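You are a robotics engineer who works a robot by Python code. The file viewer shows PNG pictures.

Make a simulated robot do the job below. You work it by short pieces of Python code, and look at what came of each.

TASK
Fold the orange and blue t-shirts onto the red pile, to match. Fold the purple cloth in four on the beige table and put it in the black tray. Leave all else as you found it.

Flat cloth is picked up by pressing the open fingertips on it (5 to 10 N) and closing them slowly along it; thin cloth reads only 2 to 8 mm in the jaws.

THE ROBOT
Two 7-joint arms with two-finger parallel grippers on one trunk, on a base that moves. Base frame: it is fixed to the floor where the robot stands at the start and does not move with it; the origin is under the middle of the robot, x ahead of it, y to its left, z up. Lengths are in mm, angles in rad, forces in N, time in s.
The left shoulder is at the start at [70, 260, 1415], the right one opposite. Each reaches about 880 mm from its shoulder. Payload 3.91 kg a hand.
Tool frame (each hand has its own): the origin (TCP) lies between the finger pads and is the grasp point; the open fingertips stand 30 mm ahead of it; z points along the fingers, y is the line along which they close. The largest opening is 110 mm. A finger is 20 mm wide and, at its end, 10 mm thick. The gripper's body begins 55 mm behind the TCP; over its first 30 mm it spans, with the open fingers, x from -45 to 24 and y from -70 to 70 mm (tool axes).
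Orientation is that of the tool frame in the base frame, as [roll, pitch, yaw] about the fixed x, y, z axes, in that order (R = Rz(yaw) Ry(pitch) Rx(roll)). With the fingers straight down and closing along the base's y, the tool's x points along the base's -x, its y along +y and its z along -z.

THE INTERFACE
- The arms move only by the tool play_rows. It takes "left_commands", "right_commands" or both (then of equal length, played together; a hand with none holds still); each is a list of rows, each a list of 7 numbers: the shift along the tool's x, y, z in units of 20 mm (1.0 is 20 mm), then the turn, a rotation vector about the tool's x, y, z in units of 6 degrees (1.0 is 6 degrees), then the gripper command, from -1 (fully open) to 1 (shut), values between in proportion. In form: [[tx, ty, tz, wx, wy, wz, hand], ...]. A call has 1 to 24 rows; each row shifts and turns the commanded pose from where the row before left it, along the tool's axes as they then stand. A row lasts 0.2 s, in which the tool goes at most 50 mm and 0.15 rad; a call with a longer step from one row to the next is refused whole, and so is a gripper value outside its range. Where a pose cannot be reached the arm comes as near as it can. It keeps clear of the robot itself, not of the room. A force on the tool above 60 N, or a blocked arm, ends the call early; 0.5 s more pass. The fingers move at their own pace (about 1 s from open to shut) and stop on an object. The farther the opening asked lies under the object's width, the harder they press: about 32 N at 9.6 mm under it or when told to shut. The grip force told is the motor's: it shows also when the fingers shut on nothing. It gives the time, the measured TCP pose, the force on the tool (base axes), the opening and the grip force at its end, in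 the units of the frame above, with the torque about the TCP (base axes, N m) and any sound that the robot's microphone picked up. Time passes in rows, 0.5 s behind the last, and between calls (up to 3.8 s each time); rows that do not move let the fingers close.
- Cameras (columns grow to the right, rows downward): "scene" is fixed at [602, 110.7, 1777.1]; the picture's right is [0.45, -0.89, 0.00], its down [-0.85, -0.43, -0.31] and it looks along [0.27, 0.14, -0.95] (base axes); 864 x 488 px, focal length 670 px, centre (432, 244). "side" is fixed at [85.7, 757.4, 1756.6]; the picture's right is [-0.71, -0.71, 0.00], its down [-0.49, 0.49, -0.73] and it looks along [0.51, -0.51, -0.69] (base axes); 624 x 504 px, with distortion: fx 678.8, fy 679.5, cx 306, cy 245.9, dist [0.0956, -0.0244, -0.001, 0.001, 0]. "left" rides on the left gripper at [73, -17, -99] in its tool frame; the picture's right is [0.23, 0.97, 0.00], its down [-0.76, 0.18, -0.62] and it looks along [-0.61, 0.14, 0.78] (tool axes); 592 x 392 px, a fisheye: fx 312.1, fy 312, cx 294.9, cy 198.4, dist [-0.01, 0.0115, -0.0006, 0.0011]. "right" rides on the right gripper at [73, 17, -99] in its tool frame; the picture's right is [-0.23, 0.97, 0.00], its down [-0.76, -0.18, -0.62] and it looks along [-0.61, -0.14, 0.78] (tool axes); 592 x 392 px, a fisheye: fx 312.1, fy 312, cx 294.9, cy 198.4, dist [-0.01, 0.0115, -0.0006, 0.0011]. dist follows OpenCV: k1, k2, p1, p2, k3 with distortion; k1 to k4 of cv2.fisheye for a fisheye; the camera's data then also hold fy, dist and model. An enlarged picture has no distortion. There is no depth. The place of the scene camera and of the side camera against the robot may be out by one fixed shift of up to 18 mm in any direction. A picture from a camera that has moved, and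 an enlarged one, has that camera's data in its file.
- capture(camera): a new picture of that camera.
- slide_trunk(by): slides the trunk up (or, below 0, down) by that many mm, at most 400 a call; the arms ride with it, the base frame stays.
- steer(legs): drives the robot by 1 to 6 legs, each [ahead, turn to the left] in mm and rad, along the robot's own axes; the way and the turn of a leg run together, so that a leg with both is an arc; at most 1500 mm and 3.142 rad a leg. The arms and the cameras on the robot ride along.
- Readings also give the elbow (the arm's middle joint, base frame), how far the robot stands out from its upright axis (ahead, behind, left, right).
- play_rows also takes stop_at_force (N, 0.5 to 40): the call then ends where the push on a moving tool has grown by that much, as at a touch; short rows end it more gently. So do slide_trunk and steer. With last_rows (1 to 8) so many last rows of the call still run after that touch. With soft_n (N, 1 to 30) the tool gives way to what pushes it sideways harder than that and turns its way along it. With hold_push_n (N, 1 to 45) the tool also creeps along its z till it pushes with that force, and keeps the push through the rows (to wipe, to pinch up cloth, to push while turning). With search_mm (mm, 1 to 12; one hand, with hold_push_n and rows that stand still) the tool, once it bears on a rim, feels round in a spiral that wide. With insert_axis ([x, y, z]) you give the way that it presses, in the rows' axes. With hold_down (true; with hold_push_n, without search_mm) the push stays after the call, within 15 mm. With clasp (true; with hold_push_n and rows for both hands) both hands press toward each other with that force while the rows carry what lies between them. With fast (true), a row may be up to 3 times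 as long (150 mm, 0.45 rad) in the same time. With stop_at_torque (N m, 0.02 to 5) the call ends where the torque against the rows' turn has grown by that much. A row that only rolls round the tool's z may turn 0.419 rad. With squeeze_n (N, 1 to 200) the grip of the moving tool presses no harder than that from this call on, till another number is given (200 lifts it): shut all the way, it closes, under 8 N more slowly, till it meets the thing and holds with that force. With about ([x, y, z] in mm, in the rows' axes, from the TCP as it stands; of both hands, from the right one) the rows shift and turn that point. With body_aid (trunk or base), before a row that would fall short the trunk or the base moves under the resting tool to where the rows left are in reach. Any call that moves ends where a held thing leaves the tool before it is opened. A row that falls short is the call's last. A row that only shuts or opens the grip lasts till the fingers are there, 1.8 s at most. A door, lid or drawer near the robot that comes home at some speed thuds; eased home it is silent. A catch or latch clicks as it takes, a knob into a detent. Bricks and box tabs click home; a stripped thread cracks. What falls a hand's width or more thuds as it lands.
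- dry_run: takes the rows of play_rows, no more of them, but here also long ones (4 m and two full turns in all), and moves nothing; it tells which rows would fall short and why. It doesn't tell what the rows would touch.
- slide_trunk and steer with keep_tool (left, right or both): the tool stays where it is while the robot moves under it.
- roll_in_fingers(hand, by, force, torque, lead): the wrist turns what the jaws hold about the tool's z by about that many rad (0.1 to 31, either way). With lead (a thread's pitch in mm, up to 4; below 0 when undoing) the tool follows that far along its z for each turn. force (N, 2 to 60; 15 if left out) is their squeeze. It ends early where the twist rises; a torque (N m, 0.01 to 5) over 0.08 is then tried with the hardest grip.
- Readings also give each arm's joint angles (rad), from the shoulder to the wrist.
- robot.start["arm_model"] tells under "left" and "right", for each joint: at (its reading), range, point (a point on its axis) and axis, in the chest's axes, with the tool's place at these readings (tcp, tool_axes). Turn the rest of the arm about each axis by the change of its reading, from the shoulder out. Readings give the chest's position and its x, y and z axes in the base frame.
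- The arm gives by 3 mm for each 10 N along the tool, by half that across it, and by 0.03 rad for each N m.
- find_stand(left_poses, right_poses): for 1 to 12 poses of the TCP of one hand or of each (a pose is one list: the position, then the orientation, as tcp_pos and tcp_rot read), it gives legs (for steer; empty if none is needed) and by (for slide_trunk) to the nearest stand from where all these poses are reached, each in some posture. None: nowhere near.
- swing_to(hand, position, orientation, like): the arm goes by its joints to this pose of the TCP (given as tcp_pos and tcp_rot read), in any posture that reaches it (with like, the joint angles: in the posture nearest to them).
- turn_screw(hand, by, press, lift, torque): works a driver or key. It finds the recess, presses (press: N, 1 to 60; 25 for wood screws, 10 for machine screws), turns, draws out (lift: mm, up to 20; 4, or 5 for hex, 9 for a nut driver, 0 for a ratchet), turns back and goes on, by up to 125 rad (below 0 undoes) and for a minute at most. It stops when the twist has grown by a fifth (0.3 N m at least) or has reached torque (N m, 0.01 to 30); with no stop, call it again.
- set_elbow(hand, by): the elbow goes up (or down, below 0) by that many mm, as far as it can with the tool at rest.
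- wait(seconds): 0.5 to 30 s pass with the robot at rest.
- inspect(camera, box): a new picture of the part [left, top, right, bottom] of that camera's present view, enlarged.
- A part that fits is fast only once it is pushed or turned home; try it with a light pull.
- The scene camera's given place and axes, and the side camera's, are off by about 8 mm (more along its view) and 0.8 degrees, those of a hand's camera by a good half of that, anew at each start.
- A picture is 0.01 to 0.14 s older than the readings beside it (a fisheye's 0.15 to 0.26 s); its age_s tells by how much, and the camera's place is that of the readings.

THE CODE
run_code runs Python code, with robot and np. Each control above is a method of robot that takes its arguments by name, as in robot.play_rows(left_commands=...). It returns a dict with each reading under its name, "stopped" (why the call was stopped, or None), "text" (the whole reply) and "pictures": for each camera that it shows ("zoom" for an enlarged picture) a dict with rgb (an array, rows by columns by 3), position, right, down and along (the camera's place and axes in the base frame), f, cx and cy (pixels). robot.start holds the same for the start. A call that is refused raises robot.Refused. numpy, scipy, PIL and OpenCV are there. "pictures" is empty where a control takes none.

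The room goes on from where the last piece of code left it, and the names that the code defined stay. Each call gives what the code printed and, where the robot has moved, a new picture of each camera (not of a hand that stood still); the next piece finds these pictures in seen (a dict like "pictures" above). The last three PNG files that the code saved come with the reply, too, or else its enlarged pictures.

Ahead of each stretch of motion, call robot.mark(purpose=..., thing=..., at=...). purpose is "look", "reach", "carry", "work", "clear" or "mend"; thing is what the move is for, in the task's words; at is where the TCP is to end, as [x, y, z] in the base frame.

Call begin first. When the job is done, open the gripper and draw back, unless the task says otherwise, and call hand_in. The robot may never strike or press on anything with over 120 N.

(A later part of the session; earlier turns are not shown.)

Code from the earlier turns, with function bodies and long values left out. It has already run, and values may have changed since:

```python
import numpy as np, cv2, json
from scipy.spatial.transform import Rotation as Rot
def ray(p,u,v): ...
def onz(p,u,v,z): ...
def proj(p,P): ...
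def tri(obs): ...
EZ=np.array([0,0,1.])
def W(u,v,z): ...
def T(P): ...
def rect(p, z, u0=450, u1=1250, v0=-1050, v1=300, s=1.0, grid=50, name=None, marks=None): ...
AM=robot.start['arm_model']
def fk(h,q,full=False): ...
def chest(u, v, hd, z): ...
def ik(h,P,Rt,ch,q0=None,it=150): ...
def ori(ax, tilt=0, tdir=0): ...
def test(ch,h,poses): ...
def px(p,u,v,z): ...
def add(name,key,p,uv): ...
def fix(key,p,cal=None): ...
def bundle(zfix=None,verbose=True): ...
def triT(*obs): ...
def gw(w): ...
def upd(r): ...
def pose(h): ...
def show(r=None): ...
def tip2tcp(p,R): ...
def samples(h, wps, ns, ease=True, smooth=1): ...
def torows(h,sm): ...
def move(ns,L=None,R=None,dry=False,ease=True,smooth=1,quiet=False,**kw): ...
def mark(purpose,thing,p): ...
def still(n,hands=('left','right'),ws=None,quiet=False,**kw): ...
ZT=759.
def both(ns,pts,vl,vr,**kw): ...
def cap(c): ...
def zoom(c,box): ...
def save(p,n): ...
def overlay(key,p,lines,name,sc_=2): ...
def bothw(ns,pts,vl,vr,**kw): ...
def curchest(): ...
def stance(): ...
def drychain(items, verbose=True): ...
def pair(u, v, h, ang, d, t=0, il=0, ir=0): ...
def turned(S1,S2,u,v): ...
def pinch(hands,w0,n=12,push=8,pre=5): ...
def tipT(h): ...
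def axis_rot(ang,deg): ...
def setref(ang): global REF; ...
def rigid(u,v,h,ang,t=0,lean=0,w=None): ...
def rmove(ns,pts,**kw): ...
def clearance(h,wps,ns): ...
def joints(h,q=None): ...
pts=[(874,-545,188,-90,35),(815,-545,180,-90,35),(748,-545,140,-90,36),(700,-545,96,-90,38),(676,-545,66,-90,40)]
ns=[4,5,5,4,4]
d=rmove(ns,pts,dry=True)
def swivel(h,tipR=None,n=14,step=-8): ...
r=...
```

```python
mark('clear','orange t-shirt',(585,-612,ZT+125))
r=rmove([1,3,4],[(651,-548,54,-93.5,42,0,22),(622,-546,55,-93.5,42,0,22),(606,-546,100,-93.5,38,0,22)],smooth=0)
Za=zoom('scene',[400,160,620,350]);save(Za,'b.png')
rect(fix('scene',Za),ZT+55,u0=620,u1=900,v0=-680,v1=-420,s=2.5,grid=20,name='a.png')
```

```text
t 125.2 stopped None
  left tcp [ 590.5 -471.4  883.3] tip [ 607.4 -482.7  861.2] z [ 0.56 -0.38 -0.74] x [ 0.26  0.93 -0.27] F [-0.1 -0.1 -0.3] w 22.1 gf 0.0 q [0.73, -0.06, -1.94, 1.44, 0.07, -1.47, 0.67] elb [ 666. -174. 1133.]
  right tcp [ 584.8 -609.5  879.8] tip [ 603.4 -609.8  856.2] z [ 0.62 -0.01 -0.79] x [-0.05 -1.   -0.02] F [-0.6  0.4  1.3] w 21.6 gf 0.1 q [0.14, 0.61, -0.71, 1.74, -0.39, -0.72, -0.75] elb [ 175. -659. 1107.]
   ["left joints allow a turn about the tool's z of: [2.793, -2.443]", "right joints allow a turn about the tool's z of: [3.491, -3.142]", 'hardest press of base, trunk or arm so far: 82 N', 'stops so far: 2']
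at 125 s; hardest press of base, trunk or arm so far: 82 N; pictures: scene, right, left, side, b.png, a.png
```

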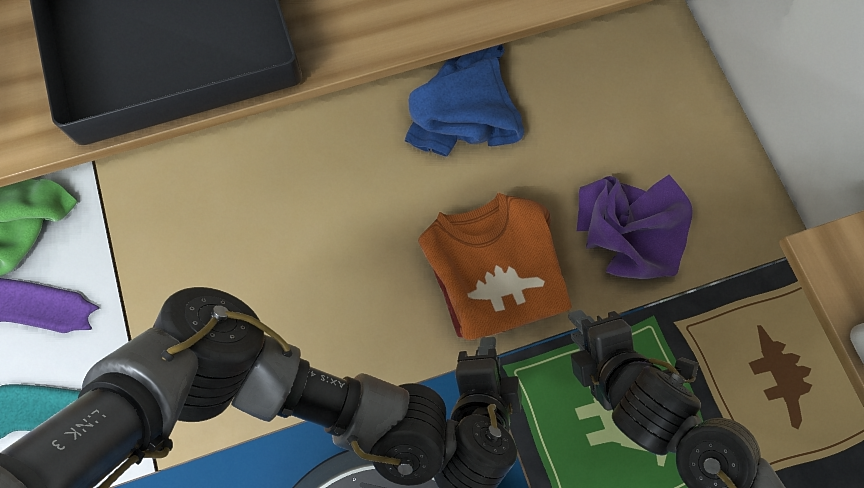

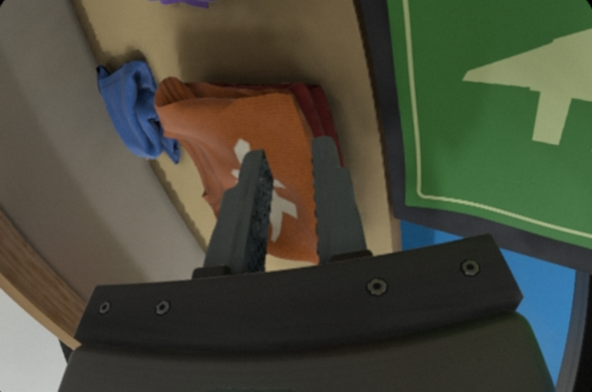

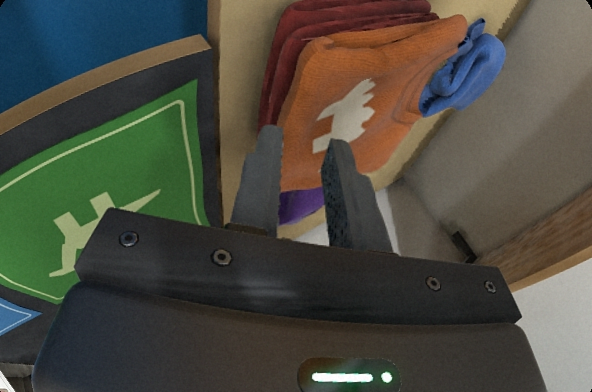

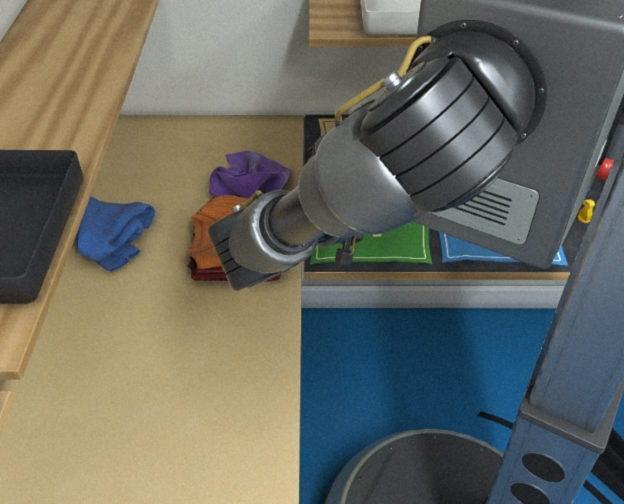

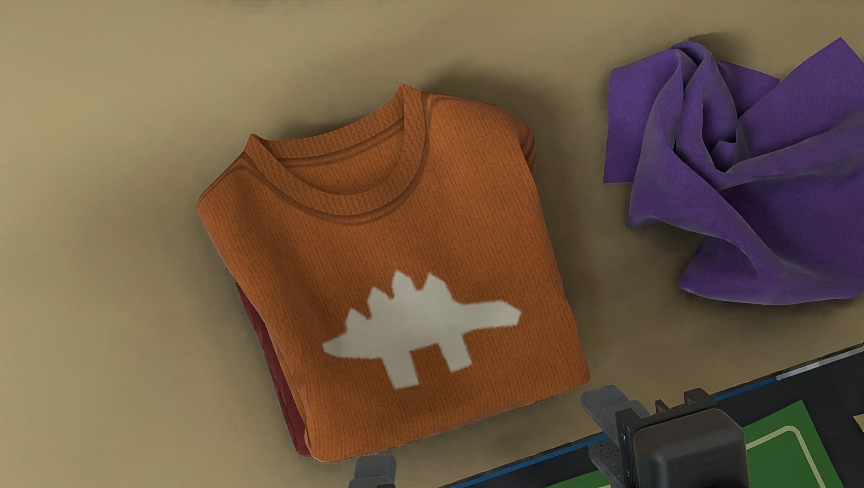

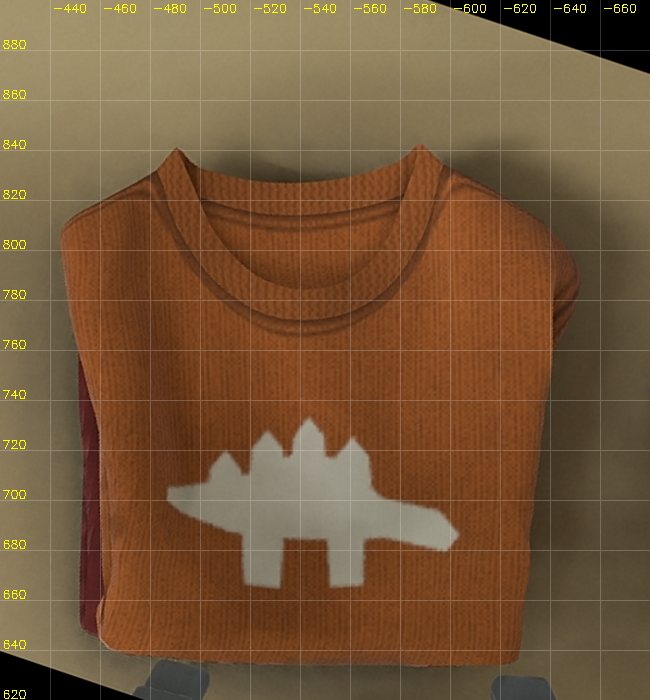

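```python
Zl_=zoom('left',[330,0,510,150]);save(Zl_,'a.png')
Zr_=zoom('right',[130,50,290,210]);save(Zr_,'b.png')
Zs_=zoom('side',[170,180,280,290]);save(Zs_,'c.png')
```

```text
at 125 s; hardest press of base, trunk or arm so far: 82 N; pictures: a.png, b.png, c.png
```

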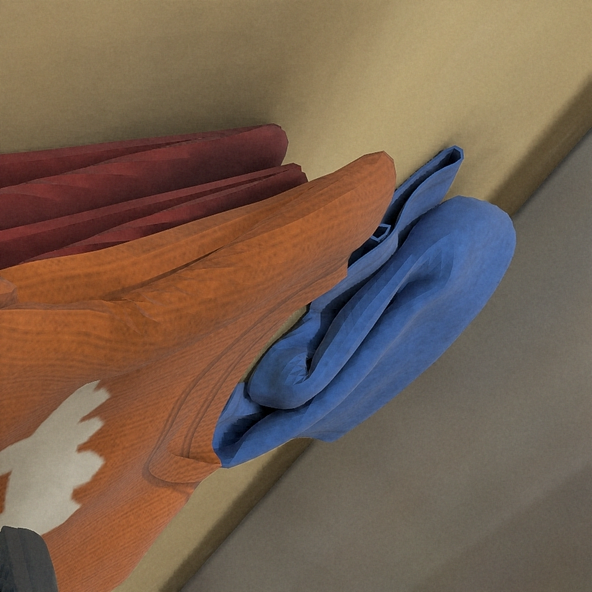

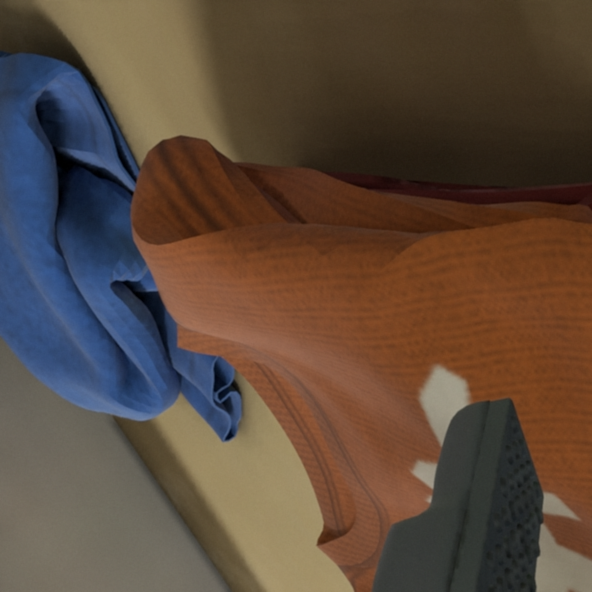

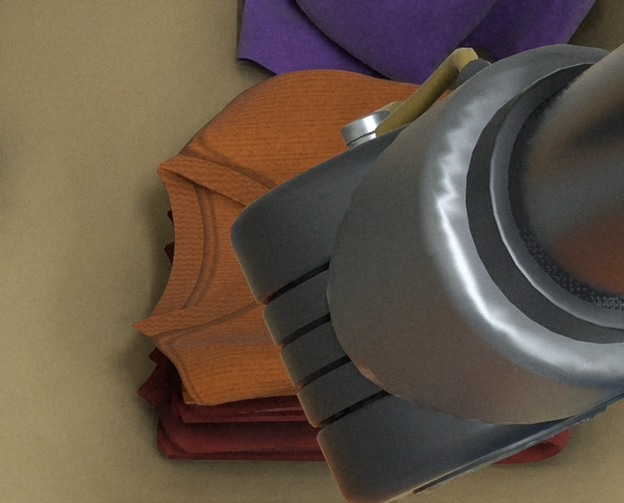

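```python
print('left roll',triT(('left',Zl_,385,155),('scene',Za,198,207),('side',Zs_,188,404)))
print('right roll outer',triT(('right',Zr_,180,138),('scene',Za,536,150)))
print('right roll top',triT(('right',Zr_,140,238),('scene',Za,520,135)))
print('collar R',triT(('right',Zr_,178,346),('scene',Za,404,85),('side',Zs_,158,168)))
print('collar L',triT(('right',Zr_,318,545),('scene',Za,251,134),('side',Zs_,135,326)))
print('dino spike',triT(('right',Zr_,411,467),('scene',Za,432,273),('left',Zl_,104,461)))
S1=stance();print(S1)
for dz in(0,70,100):
  for t,il,ir in((12,20,10),(18,20,12),(12,20,20)):
    S2=(S1[0],S1[1],S1[2],S1[3]-dz)
    print(dz,t,il,ir,drychain([(S2,*pair(785,-547,45,-90,260,t,il,ir)),(S2,*pair(785,-547,45,-90,160,t,il,ir))],False)['text'][:100])
```

```text
left roll (array([ 811., -446.,  810.]), [4.0, 2.8, 4.1])
right roll outer (array([ 776., -648.,  813.]), [1.5, 1.5])
right roll top (array([ 780., -633.,  837.]), [4.1, 4.1])
collar R (array([ 840., -584.,  819.]), [2.4, 3.6, 2.2])
collar L (array([ 840., -488.,  812.]), [2.2, 2.8, 1.2])
dino spike (array([ 729., -553.,  820.]), [1.2, 10.2, 9.8])
(np.float64(292.2), np.float64(-192.5), np.float64(-31.0), np.float64(1421.8))
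0 12 20 10 right hand would fall short: row 1, 2 (row 1: the arm is stretched; short by 19.0 mm and 0.035 rad; 
0 18 20 12 right hand would fall short: row 1 (row 1: the arm is stretched; short by 11.0 mm and 0.017 rad; ano
0 12 20 20 right hand would fall short: row 1, 2 (row 1: the arm is stretched; short by 33.0 mm and 0.087 rad; 
70 12 20 10 every row is in reach
70 18 20 12 every row is in reach
70 12 20 20 right hand would fall short: row 1 (row 1: the arm is stretched; short by 5.0 mm and 0.017 rad; anot
100 12 20 10 every row is in reach
100 18 20 12 every row is in reach
100 12 20 20 every row is in reach
at 125 s; hardest press of base, trunk or arm so far: 82 N; pictures: scene, side
```

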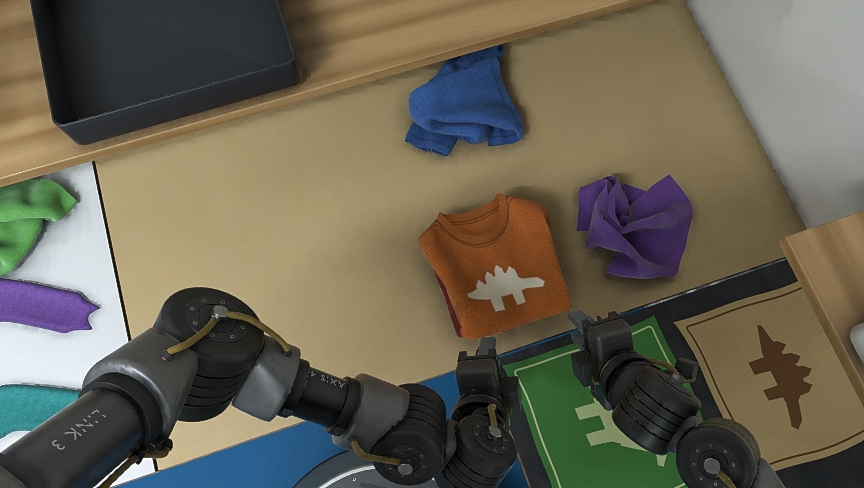

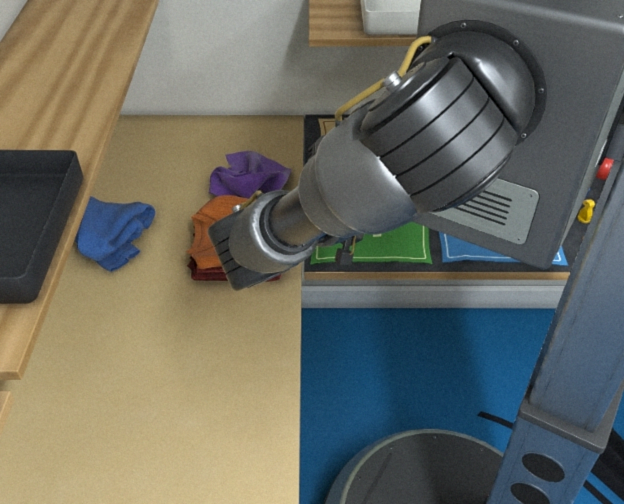

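```python
BOXES={'shelf':((935,1220),(-1100,20),(1085,1105)),'shelfW':((935,1220),(20,1200),(1085,1200)),'tray':((938,1210),(-352,-92),(1100,1155)),'shelf2':((145,598),(-1100,-785),(1082,1105)),'tray2':((150,492),(-1100,-805),(1100,1160)),
       'wallR':((-2000,1300),(-1300,-1050),(0,2500)),'wallB':((1208,1400),(-2000,2000),(0,2500)),'sign':((-400,130),(-1060,-800),(750,1100))}
def boxd(t):
    return min((np.linalg.norm([max(b[i][0]-t[i],0,t[i]-b[i][1]) for i in range(3)]),n) for n,b in BOXES.items())
def worst(h,p,R,ch):
    # p,R: TCP pose. Worst clearances over all elbow swings (elbow, wrist housings) and of the hand itself
    c,Rc=ch;s=c+Rc@np.array(AM[h]['point'][1]);w=p-190*R[:,2];D=np.linalg.norm(w-s);ax=(w-s)/D
    out=[]
    for Lf in(311,285):
        a=(379**2-Lf**2+D*D)/(2*D);rad=np.sqrt(max(379**2-a*a,0))
        e1=np.cross(ax,EZ);e1/=np.linalg.norm(e1);e2=np.cross(ax,e1)
        for ph in np.linspace(0,2*np.pi,36,endpoint=False):
            out.append(boxd(T(s+ax*a+rad*(np.cos(ph)*e1+np.sin(ph)*e2))))
    el=min(out)
    j5=min(boxd(T(w+77*(np.cos(a_)*(np.cos(b)*R[:,0]+np.sin(b)*R[:,1])-np.sin(a_)*R[:,2]))) for a_ in(-0.3,0.3,0.9) for b in np.linspace(0,6.28,16) if (np.cos(a_)*(np.cos(b)*R[:,0]+np.sin(b)*R[:,1])-np.sin(a_)*R[:,2])@ax<0.1)
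    hand=min([boxd(T(p+R@np.array([x,y,z]))) for x in(-60,24) for y in(-70,70) for z in(-55,-125)]+[(boxd(T(p+R@np.array([73,0,-99])))[0]-38,'cam'),(boxd(T(w))[0]-65,'j6')])
    low=min([(p+R@np.array([x,y,z]))[2] for x in(-45,24) for y in(-70,70) for z in(-55,-125)]+[(p+R@np.array([73,0,-99]))[2]-35])-ZT
    return round(el[0]-70),round(j5[0]-65),round(hand[0]),round(low)
def check(ns,L=None,R=None,ch=None):
    if isinstance(ns,int): ns=[ns]
    ch=ch or curchest()
    for h,w in(('left',L),('right',R)):
        if w is None: continue
        A=np.array([worst(h,p,Q,ch) for p,Q,g in samples(h,w,ns)])
        print(h,'worst-case elbow',A[:,0].min(),'(row',A[:,0].argmin()+1,') j5',A[:,1].min(),'(row',A[:,1].argmin()+1,') hand',A[:,2].min(),'(row',A[:,2].argmin()+1,') body over table',A[:,3].min())
def pw(ps,w=None): return [(p[0][0],p[0][1],w) for p in ps],[(p[1][0],p[1][1],w) for p in ps]
Lw,Rw=pw([pair(720,-540,125,-90,170,26,20,3),pair(786,-547,112,-90,256,18,20,10)],24)
check([5,5],Lw,Rw);move([5,5],Lw,Rw,dry=True)
S2=(S1[0],S1[1],S1[2],S1[3]-70)
for d_ in(256,150):
    Lp,Rp=pair(786,-547,42,-90,d_,18,20,10)
    print(worst('left',tip2tcp(*Lp),Lp[1],chest(*S2)),worst('right',tip2tcp(*Rp),Rp[1],chest(*S2)))
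```

```text
left worst-case elbow 86 (row 10 ) j5 86 (row 10 ) hand 138 (row 10 ) body over table 120
right worst-case elbow -7 (row 1 ) j5 -9 (row 8 ) hand 67 (row 8 ) body over table 126
left max step 28.6 0.052
right max step 29.6 0.052
every row is in reach
(63, 91, 165, 89) (46, 19, 94, 96)
(81, 91, 165, 89) (45, 49, 124, 96)
at 125 s; hardest press of base, trunk or arm so far: 82 N; pictures: scene, side
```

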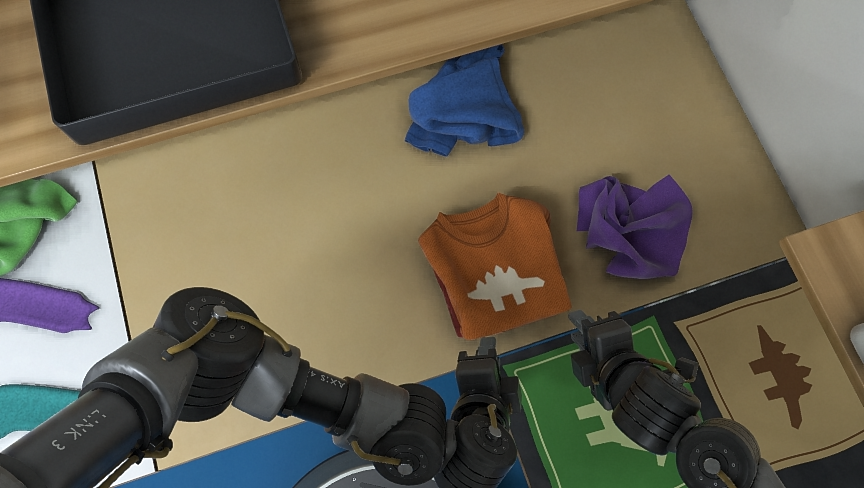

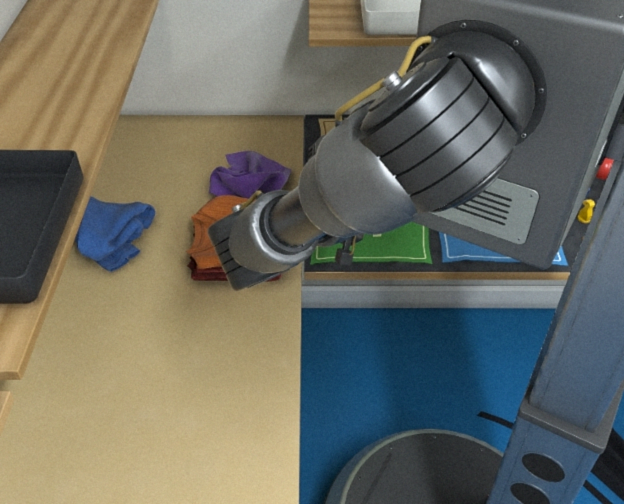

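```python
def sq(vl,vr,h,u=786): 
    Lp,Rp=pair(u,-547,h,-90,100,15,20,0)
    return ((u+5,vl,ZT+h),Lp[1]),((u-4,vr,ZT+h),Rp[1])
Lw,Rw=pw([pair(722,-540,125,-90,160,26,20,0),sq(-426,-668,111)],20)
check([5,5],Lw,Rw);d=move([5,5],Lw,Rw,dry=True)
mark('work','orange t-shirt',(775,-612,ZT+70))
if 'every row' in d['text']:
    r=move([5,5],Lw,Rw)
    r=upd(robot.slide_trunk(by=-68));show()
    Lw,Rw=pw([sq(-480,-613,42)],20)
    r=move(7,Lw,Rw)
    save(zoom('right',[150,20,450,260]),'b.png');save(zoom('left',[150,20,450,260]),'c.png')
```

```text
left worst-case elbow 86 (row 10 ) j5 68 (row 10 ) hand 125 (row 10 ) body over table 120
right worst-case elbow -7 (row 1 ) j5 19 (row 7 ) hand 95 (row 7 ) body over table 126
left max step 28.8 0.052
right max step 29.9 0.051
every row is in reach
t 128.4 stopped None
  left tcp [ 785.1 -415.7  895.9] tip [ 792.3 -426.1  868.7] z [ 0.24 -0.35 -0.91] x [ 0.09  0.94 -0.34] F [-0.3  0.3  0.7] w 20.2 gf 0.1 q [0.46, 0.18, -0.74, 1.41, -0.72, -1.11, 0.4] elb [ 671.  -63. 1096.]
  right tcp [ 774.5 -667.4  899.1] tip [ 782.2 -667.4  870.1] z [ 0.26  0.   -0.97] x [ 0.01 -1.   -0.  ] F [-0.6  0.4  1.3] w 19.7 gf 0.1 q [0.88, 0.13, -0.74, 0.63, -0.92, -0.75, -0.75] elb [ 465. -635. 1200.]
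   ["left joints allow a turn about the tool's z of: [4.887, -2.094]", "right joints allow a turn about the tool's z of: [4.363, -3.665]", 'hardest press of base, trunk or arm so far: 82 N', 'stops so far: 2']
t 129.8 stopped None
  left tcp [ 784.7 -415.1  828.3] tip [ 791.9 -425.5  801.1] z [ 0.24 -0.35 -0.91] x [ 0.09  0.94 -0.34] F [-0.6  0.3 -0.1] w 20.2 gf 0.1 q [0.47, 0.18, -0.75, 1.41, -0.73, -1.11, 0.42] elb [ 672.  -62. 1028.]
  right tcp [ 775.2 -667.4  831.5] tip [ 783.  -667.5  802.5] z [ 0.26 -0.   -0.97] x [ 0.01 -1.    0.  ] F [-0.5 -0.1  1. ] w 19.7 gf 0.1 q [0.88, 0.13, -0.72, 0.64, -0.92, -0.77, -0.76] elb [ 465. -634. 1130.]
   ['hardest press of base, trunk or arm so far: 82 N', 'stops so far: 2']
t 131.7 stopped None
  left tcp [ 783.3 -469.1  831.2] tip [ 790.5 -479.2  803.9] z [ 0.24 -0.34 -0.91] x [ 0.09  0.94 -0.33] F [0.1 1.9 4.9] w 19.9 gf 0.1 q [0.56, 0.07, -0.81, 1.23, -0.65, -1.09, 0.37] elb [ 676. -116. 1044.]
  right tcp [ 773.6 -612.6  832.5] tip [ 781.4 -612.7  803.5] z [ 0.26 -0.01 -0.97] x [-0. -1.  0.] F [ 0.1 -1.8  5.1] w 19.5 gf 0.1 q [0.8, 0.11, -0.73, 0.82, -0.96, -0.88, -0.61] elb [ 455. -618. 1108.]
   ["left joints allow a turn about the tool's z of: [4.887, -1.571]", "right joints allow a turn about the tool's z of: [3.316, -3.665]", 'hardest press of base, trunk or arm so far: 82 N', 'stops so far: 2']
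at 132 s; hardest press of base, trunk or arm so far: 82 N; pictures: scene, right, left, side, b.png, c.png
```

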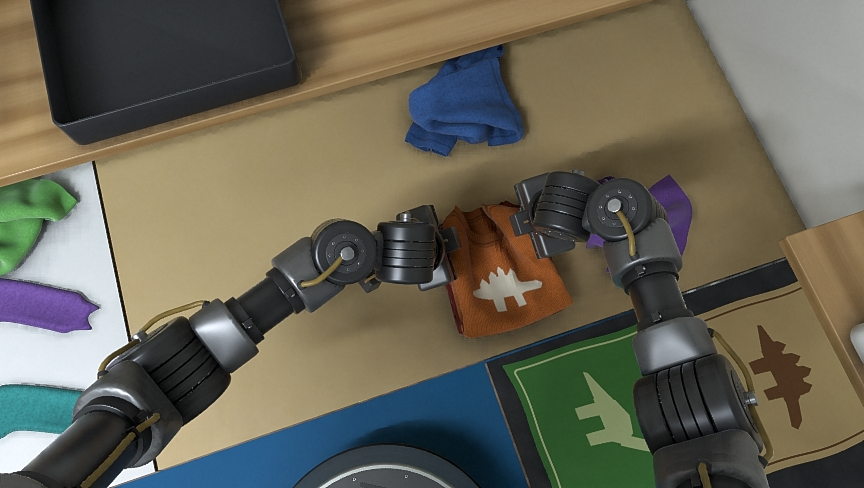

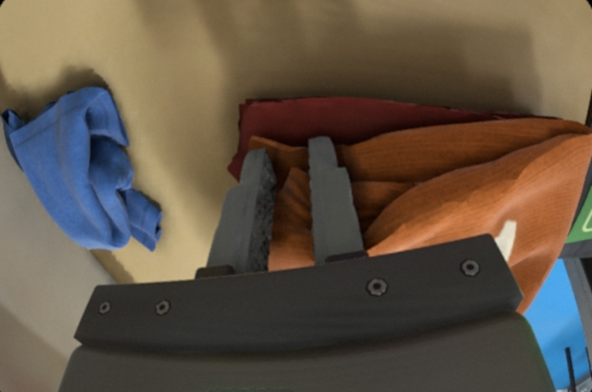

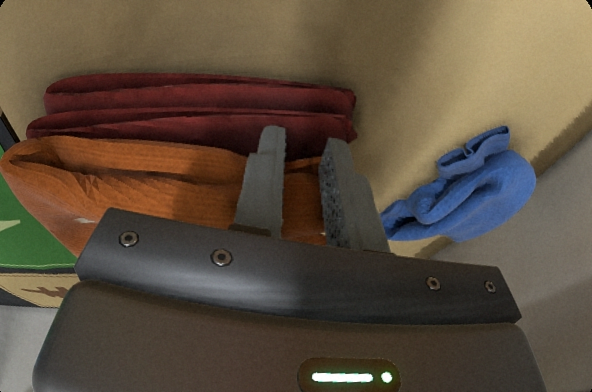

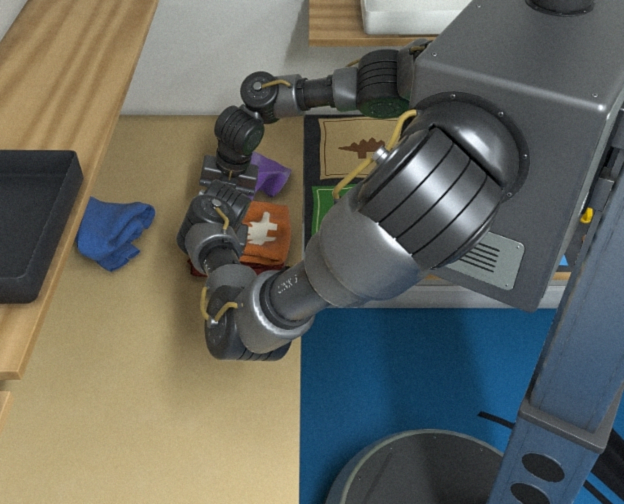

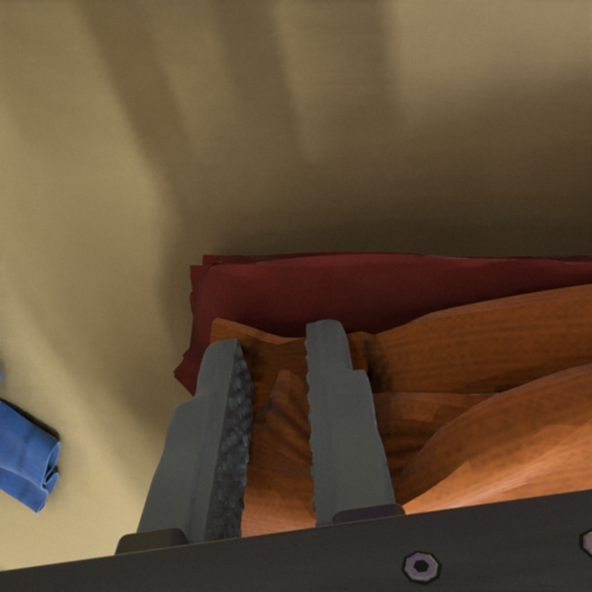

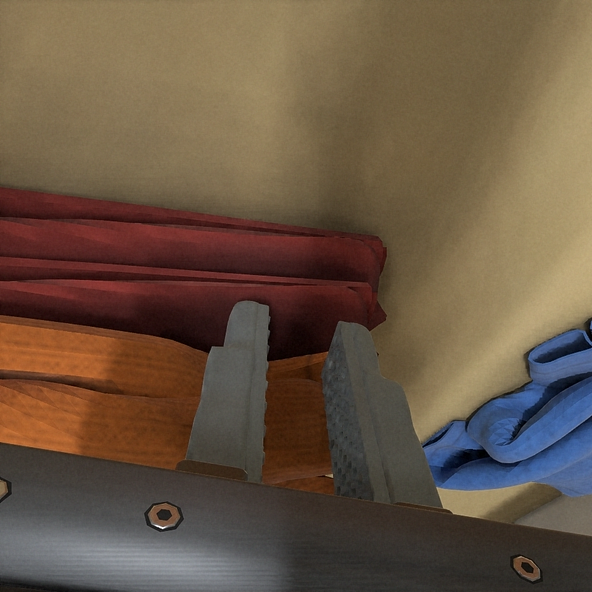

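```python
mark('clear','orange t-shirt',(745,-660,ZT+150))
Lw,Rw=pw([sq(-438,-652,52),sq(-405,-662,118,u=770)],20)
check([4,5],Lw,Rw)
r=move([4,5],Lw,Rw)
Za=zoom('scene',[400,160,620,350]);save(Za,'b.png')
rect(fix('scene',Za),ZT+55,u0=620,u1=900,v0=-680,v1=-420,s=2.5,grid=20,name='a.png')
```

```text
left worst-case elbow 55 (row 8 ) j5 72 (row 3 ) hand 139 (row 8 ) body over table 98
right worst-case elbow 16 (row 9 ) j5 25 (row 9 ) hand 101 (row 9 ) body over table 110
t 134.0 stopped None
  left tcp [ 767.4 -395.   900.8] tip [ 774.8 -405.3  873.6] z [ 0.25 -0.34 -0.91] x [ 0.09  0.94 -0.33] F [-0.6  0.3 -0.2] w 20.2 gf 0.1 q [0.34, -0.03, -0.26, 1.65, -1.32, -1.45, 0.54] elb [ 607. -100. 1006.]
  right tcp [ 757.8 -663.3  902.5] tip [ 765.6 -663.2  873.5] z [ 0.26  0.   -0.97] x [ 0. -1. -0.] F [-0.7  0.1  1.1] w 19.7 gf 0.0 q [0.87, 0.2, -0.6, 0.95, -1.29, -0.92, -0.43] elb [ 447. -658. 1131.]
   ["left joints allow a turn about the tool's z of: [5.061, -4.363]", "right joints allow a turn about the tool's z of: [5.934, -3.665]", 'hardest press of base, trunk or arm so far: 82 N', 'stops so far: 2']
at 134 s; hardest press of base, trunk or arm so far: 82 N; pictures: scene, right, left, side, b.png, a.png
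```

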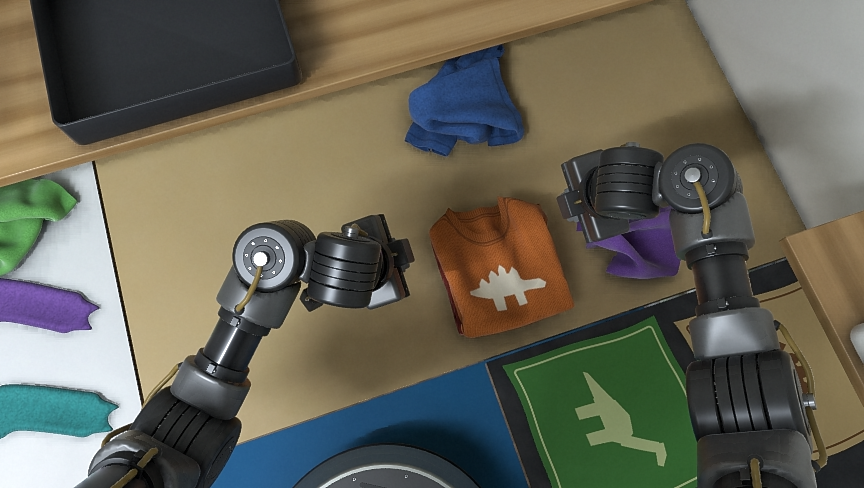

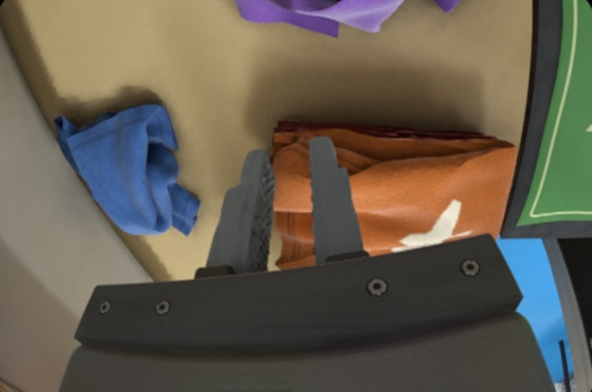

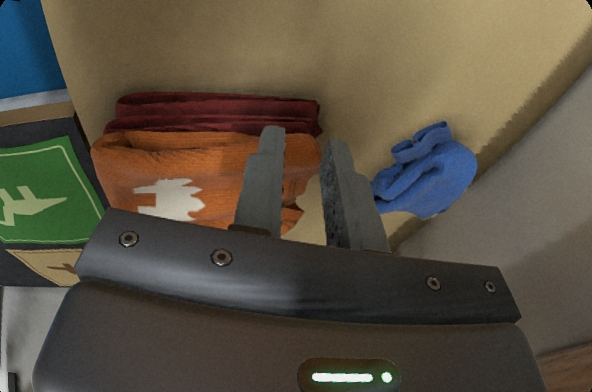

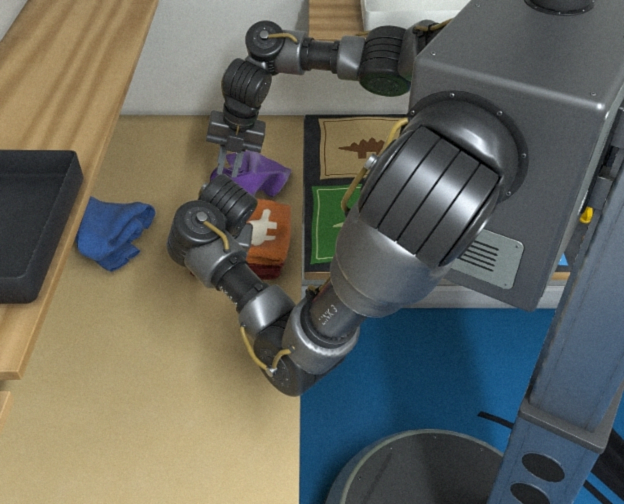

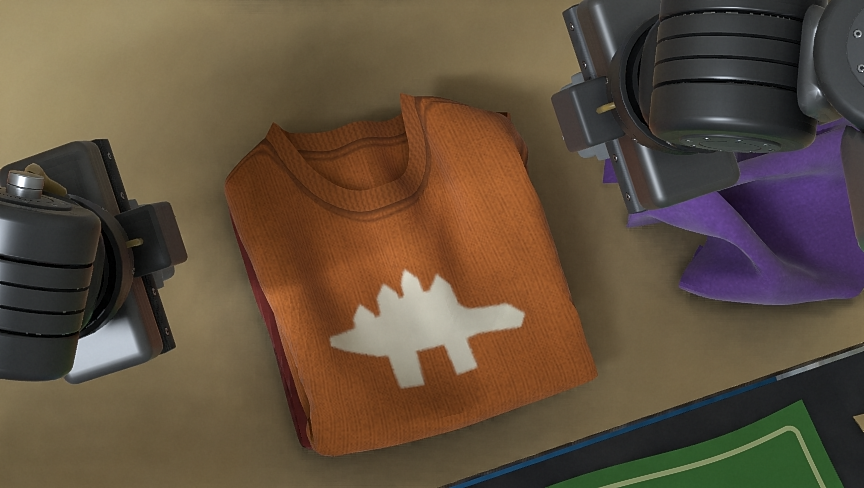

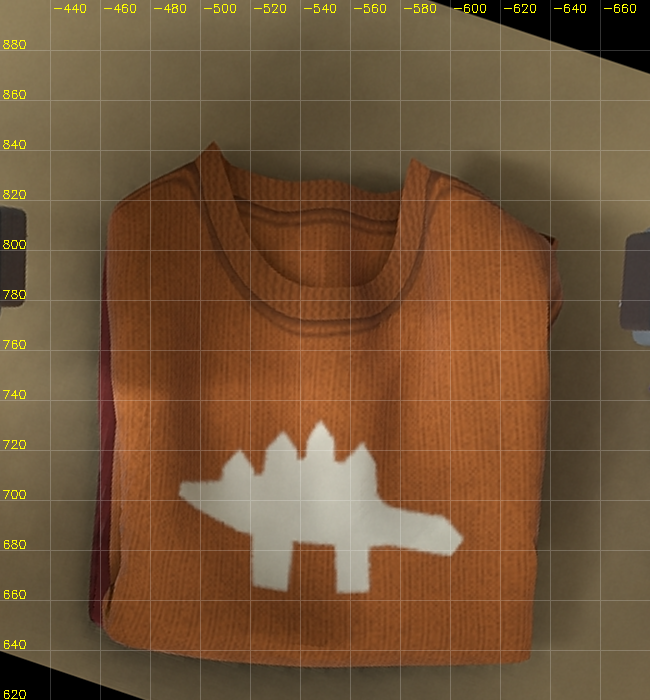

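```python
Bl=zoom('left',[360,100,500,240]);save(Bl,'a.png')
Br=zoom('right',[45,85,215,255]);save(Br,'b.png')
Bs=zoom('side',[65,180,175,285]);save(Bs,'c.png')
```

```text
at 134 s; hardest press of base, trunk or arm so far: 82 N; pictures: a.png, b.png, c.png
```

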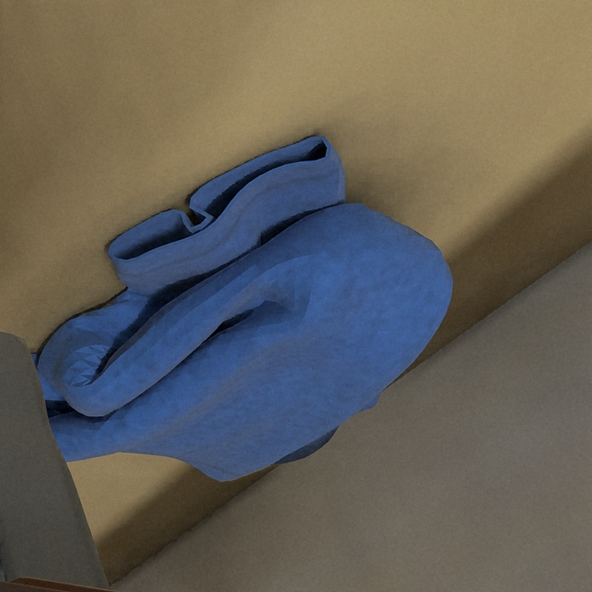

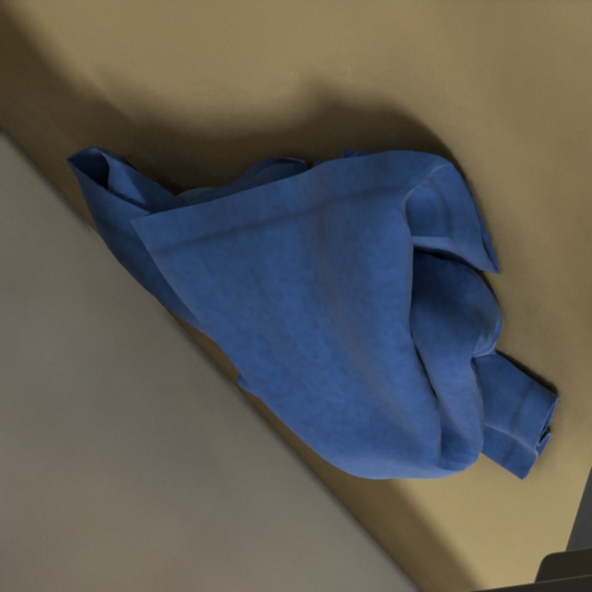

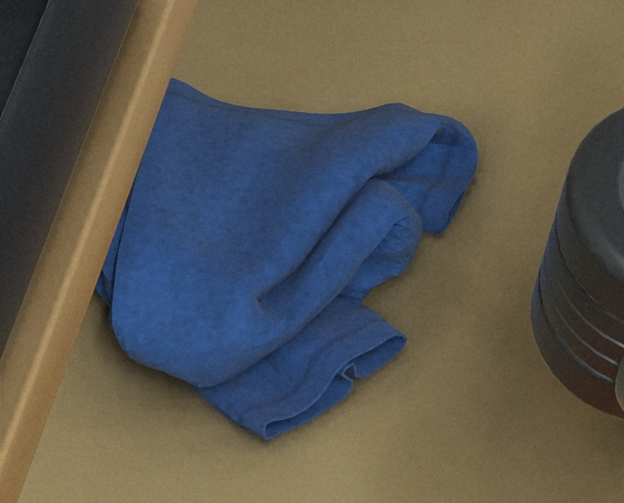

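```python
Bc=zoom('scene',[385,35,545,170]);save(Bc,'b.png')
rect(fix('scene',Bc),ZT+15,u0=900,u1=1160,v0=-730,v1=-450,s=3.2,grid=20,name='a.png');
```

```text
at 134 s; hardest press of base, trunk or arm so far: 82 N; pictures: b.png, a.png
```

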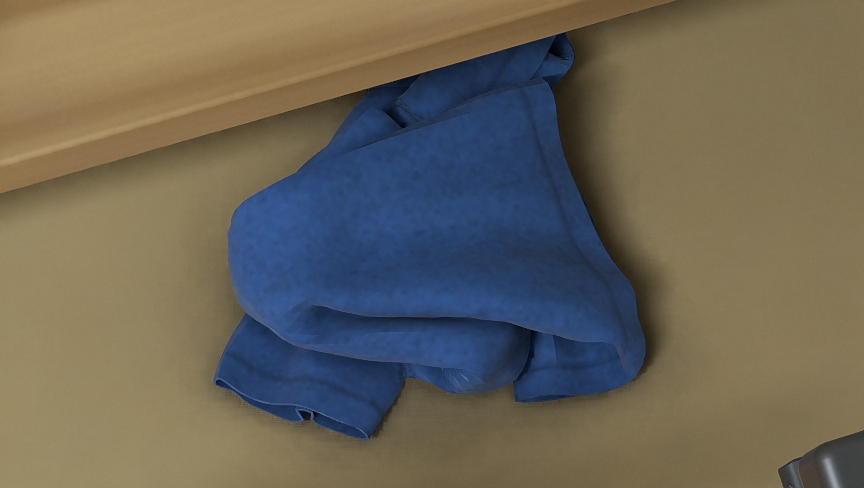

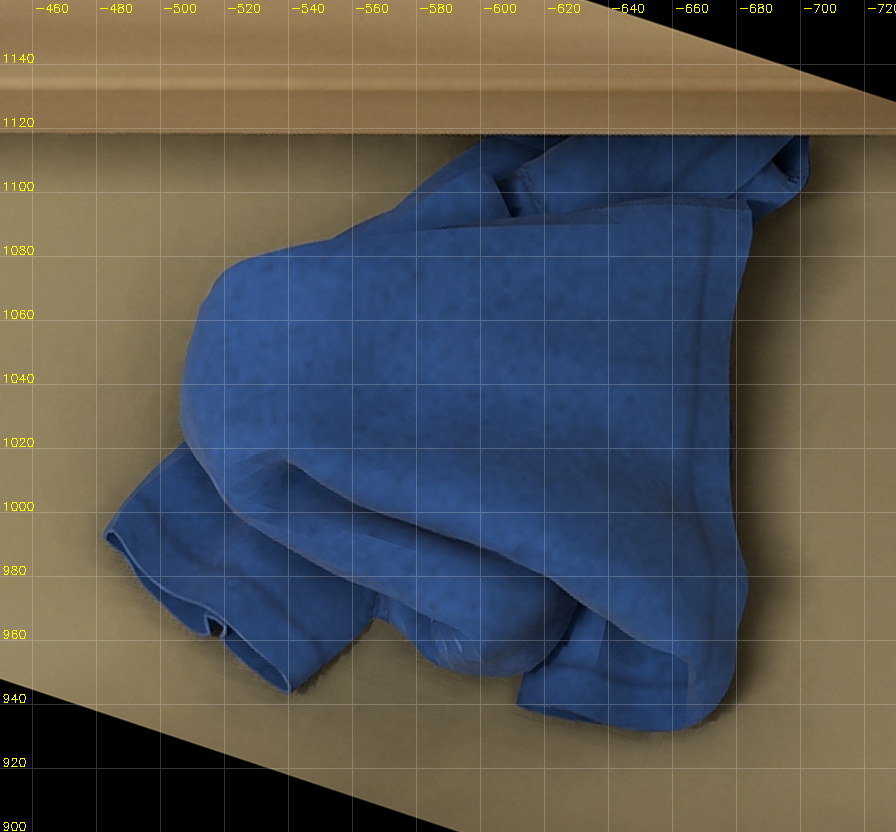

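```python
print('B',triT(('scene',Bc,514,402),('right',Br,499,272),('side',Bs,441,235)))
print('A',triT(('scene',Bc,549,81),('right',Br,131,220),('left',Bl,224,481)))
print('sleeve tip',triT(('scene',Bc,215,382),('right',Br,522,479),('side',Bs,266,440),('left',Bl,326,137)))
print('sleeve low corner',triT(('scene',Bc,369,438),('right',Br,557,398),('side',Bs,406,340),('left',Bl,108,252)))
print('armpit',triT(('scene',Bc,406,378),('right',Br,495,350)))
print('shoulder seam in',triT(('scene',Bc,245,315),('right',Br,483,453),('side',Bs,200,388)))
print('hem wrap',triT(('scene',Bc,646,355),('right',Br,440,157)))
print('hem top',triT(('scene',Bc,628,285),('right',Br,385,152),('side',Bs,400,103)))
print('B seam in',triT(('scene',Bc,533,332),('right',Br,412,247)))
Z2=zoom('scene',[465,105,535,155]);save(Z2,'a.png')
Z3=zoom('right',[140,95,210,185]);save(Z3,'b.png')
```

```text
B (array([ 946., -612.,  758.]), [2.9, 2.8, 1.6])
A (array([1074., -674.,  802.]), [3.9, 3.7, 1.8])
sleeve tip (array([ 996., -481.,  765.]), [3.3, 2.8, 4.4, 2.4])
sleeve low corner (array([ 947., -540.,  764.]), [2.9, 3.2, 3.5, 2.1])
armpit (array([ 971., -569.,  761.]), [2.3, 2.3])
shoulder seam in (array([1023., -502.,  768.]), [6.0, 9.3, 6.6])
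hem wrap (array([ 937., -672.,  772.]), [7.7, 7.7])
hem top (array([ 972., -678.,  772.]), [8.7, 14.8, 6.3])
B seam in (array([ 972., -632.,  769.]), [0.9, 0.9])
at 134 s; hardest press of base, trunk or arm so far: 82 N; pictures: a.png, b.png
```

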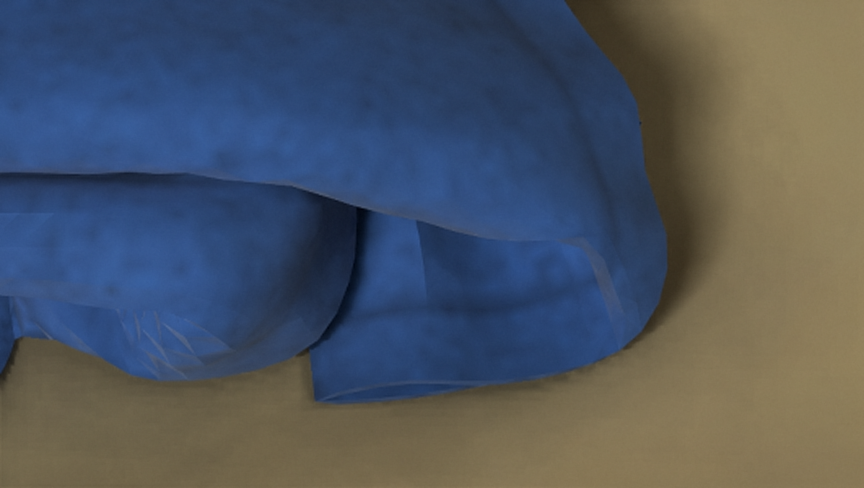

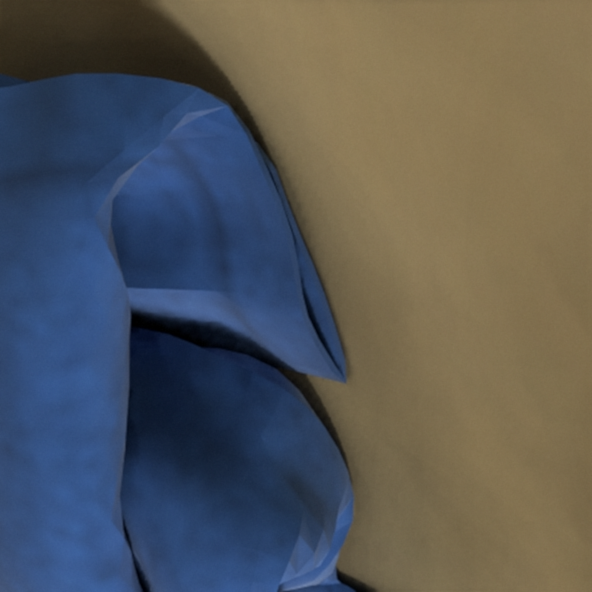

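```python
def lean(dirn,deg): return ori(dirn+180,deg,dirn)
def lowtip(u,v,dirn,deg,h):
    # tip centre such that the fingertip's low corner is at (u,v,h)
    a=np.deg2rad(dirn);d=np.deg2rad(deg);return (u+10*np.cos(d)*np.cos(a),v+10*np.cos(d)*np.sin(a),ZT+h+10*np.sin(d))
def arc(st,s,turn,dz=0):
    h0=np.deg2rad(st[2]);t=np.deg2rad(turn)
    ch=s if abs(t)<1e-6 else 2*s/t*np.sin(t/2)
    return (round(st[0]+ch*np.cos(h0+t/2),1),round(st[1]+ch*np.sin(h0+t/2),1),st[2]+turn,st[3]+dz)
S1=stance();print(S1)
for s_,turn,dz in [(100,0,-84),(100,12,-60),(80,14,-84),(110,14,-30),(130,16,0),(120,10,0)]:
  S3=arc(S1,s_,turn,dz)
  for dr,lr in((15,22),):
    Lp=(lowtip(990,-503,-40,38,3),lean(-40,38));Rp=(lowtip(947,-638,dr,lr,3),lean(dr,lr))
    Lq=((900,-430,ZT+100),lean(-30,35));Rq=((880,-650,ZT+100),lean(10,22))
    print([float(x) for x in S3],worst('left',tip2tcp(*Lp),Lp[1],chest(*S3)),worst('right',tip2tcp(*Rp),Rp[1],chest(*S3)),worst('left',tip2tcp(*Lq),Lq[1],chest(*S3)),worst('right',tip2tcp(*Rq),Rq[1],chest(*S3)),drychain([(S3,Lq,Rq),(S3,Lp,Rp)],False)['text'][:90])
```

```text
(np.float64(291.9), np.float64(-192.8), np.float64(-31.0), np.float64(1353.3))
[377.6, -244.3, -31.0, 1269.3] (-37, 11, 85, 31) (38, -10, 64, 64) (-57, 27, 73, 129) (-55, 33, 73, 157) every row is in reach
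[382.4, -235.0, -19.0, 1293.3] (38, 11, 85, 31) (-12, -10, 64, 64) (-10, 27, 73, 129) (-70, 33, 73, 157) every row is in reach
[364.8, -225.3, -17.0, 1269.3] (64, 11, 85, 31) (-12, -10, 64, 64) (9, 27, 73, 129) (-65, 33, 73, 157) every row is in reach
[392.1, -237.4, -17.0, 1323.3] (60, 11, 85, 31) (-8, -10, 64, 64) (2, 27, 73, 129) (-70, 33, 73, 157) every row is in reach
[411.2, -243.4, -15.0, 1353.3] (74, 11, 85, 31) (-12, -10, 64, 64) (3, 27, 73, 129) (-58, 17, 73, 157) every row is in reach
[399.6, -245.3, -21.0, 1353.3] (40, 11, 85, 31) (19, -10, 64, 64) (-12, 22, 73, 129) (-50, 33, 73, 157) every row is in reach
at 134 s; hardest press of base, trunk or arm so far: 82 N; pictures: scene, side
```

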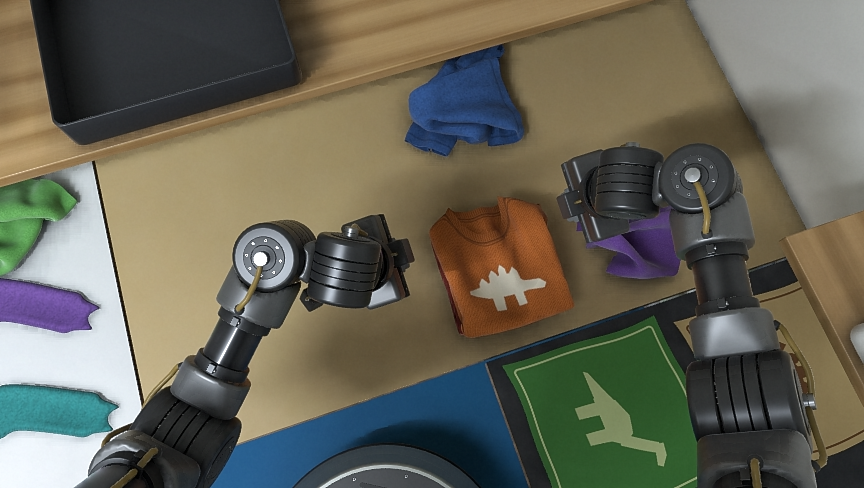

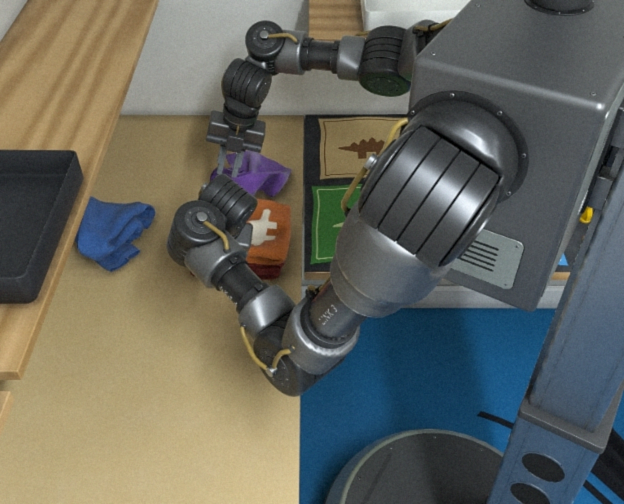

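```python
def remap(Sfrom,Sto,P):
    c1,R1=chest(*Sfrom);c2,R2=chest(*Sto);M=R2@R1.T
    return (tuple(T(c2+M@(W(*P[0])-c1))),M@P[1])
S3=arc(S1,120,10)
Lq=((915,-440,ZT+100),lean(-35,38));Rq=((895,-645,ZT+110),lean(12,24))
La,Ra=remap(S3,S1,Lq),remap(S3,S1,Rq);print(np.round(La[0]),np.round(Ra[0]))
for a in(0,.33,.66,1):
    Sx=arc(S1,120*a,10*a);l=remap(S1,Sx,La);r_=remap(S1,Sx,Ra)
    print(worst('left',tip2tcp(*l),l[1],chest(*Sx)),worst('right',tip2tcp(*r_),r_[1],chest(*Sx)))
Lw=[(La[0],La[1],30)];Rw=[(Ra[0],Ra[1],26)]
check(14,Lw,Rw);d=move(14,Lw,Rw,dry=True)
if 'every row' in d['text']:
    mark('reach','blue t-shirt',(945,-638,ZT+35))
    r=move(14,Lw,Rw)
    for h in('left','right'): print(joints(h)[0][3:6].round().tolist())
```

```text
[ 766. -474.  859.] [ 710. -672.  869.]
(74, 145, 168, 122) (-22, -27, 47, 163)
(45, 102, 128, 122) (-36, -2, 74, 163)
(17, 59, 93, 122) (-48, 46, 112, 163)
(-12, 14, 70, 122) (-46, 28, 60, 163)
left worst-case elbow 55 (row 1 ) j5 87 (row 1 ) hand 139 (row 2 ) body over table 122
right worst-case elbow -22 (row 14 ) j5 -28 (row 13 ) hand 47 (row 14 ) body over table 163
left max step 5.7 0.067
right max step 4.9 0.122
every row is in reach
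t 138.3 stopped None
  left tcp [ 752.2 -461.2  882.4] tip [ 765.2 -474.1  858.7] z [ 0.43 -0.43 -0.79] x [-0.56  0.56 -0.61] F [ 0.2  0.4 -0.4] w 29.2 gf 0.0 q [0.49, 0.18, -1.08, 1.6, -0.06, -1.24, 0.95] elb [ 672.  -68. 1029.]
  right tcp [ 699.  -671.9  896.4] tip [ 711.3 -671.4  869. ] z [ 0.41  0.02 -0.91] x [-0.91 -0.03 -0.41] F [-0.6 -0.   0.4] w 25.6 gf 0.1 q [0.51, 0.15, -0.05, 1.34, -1.36, -1.18, 0.84] elb [ 370. -609. 1043.]
   ["left joints allow a turn about the tool's z of: [6.109, -1.745]", "right joints allow a turn about the tool's z of: [2.443, -5.061]", 'hardest press of base, trunk or arm so far: 82 N', 'stops so far: 2']
[[672.0, -68.0, 1029.0], [677.0, -302.0, 1027.0], [670.0, -379.0, 1033.0]]
[[370.0, -608.0, 1043.0], [567.0, -730.0, 1077.0], [621.0, -675.0, 1070.0]]
at 138 s; hardest press of base, trunk or arm so far: 82 N; pictures: scene, right, left, side
```

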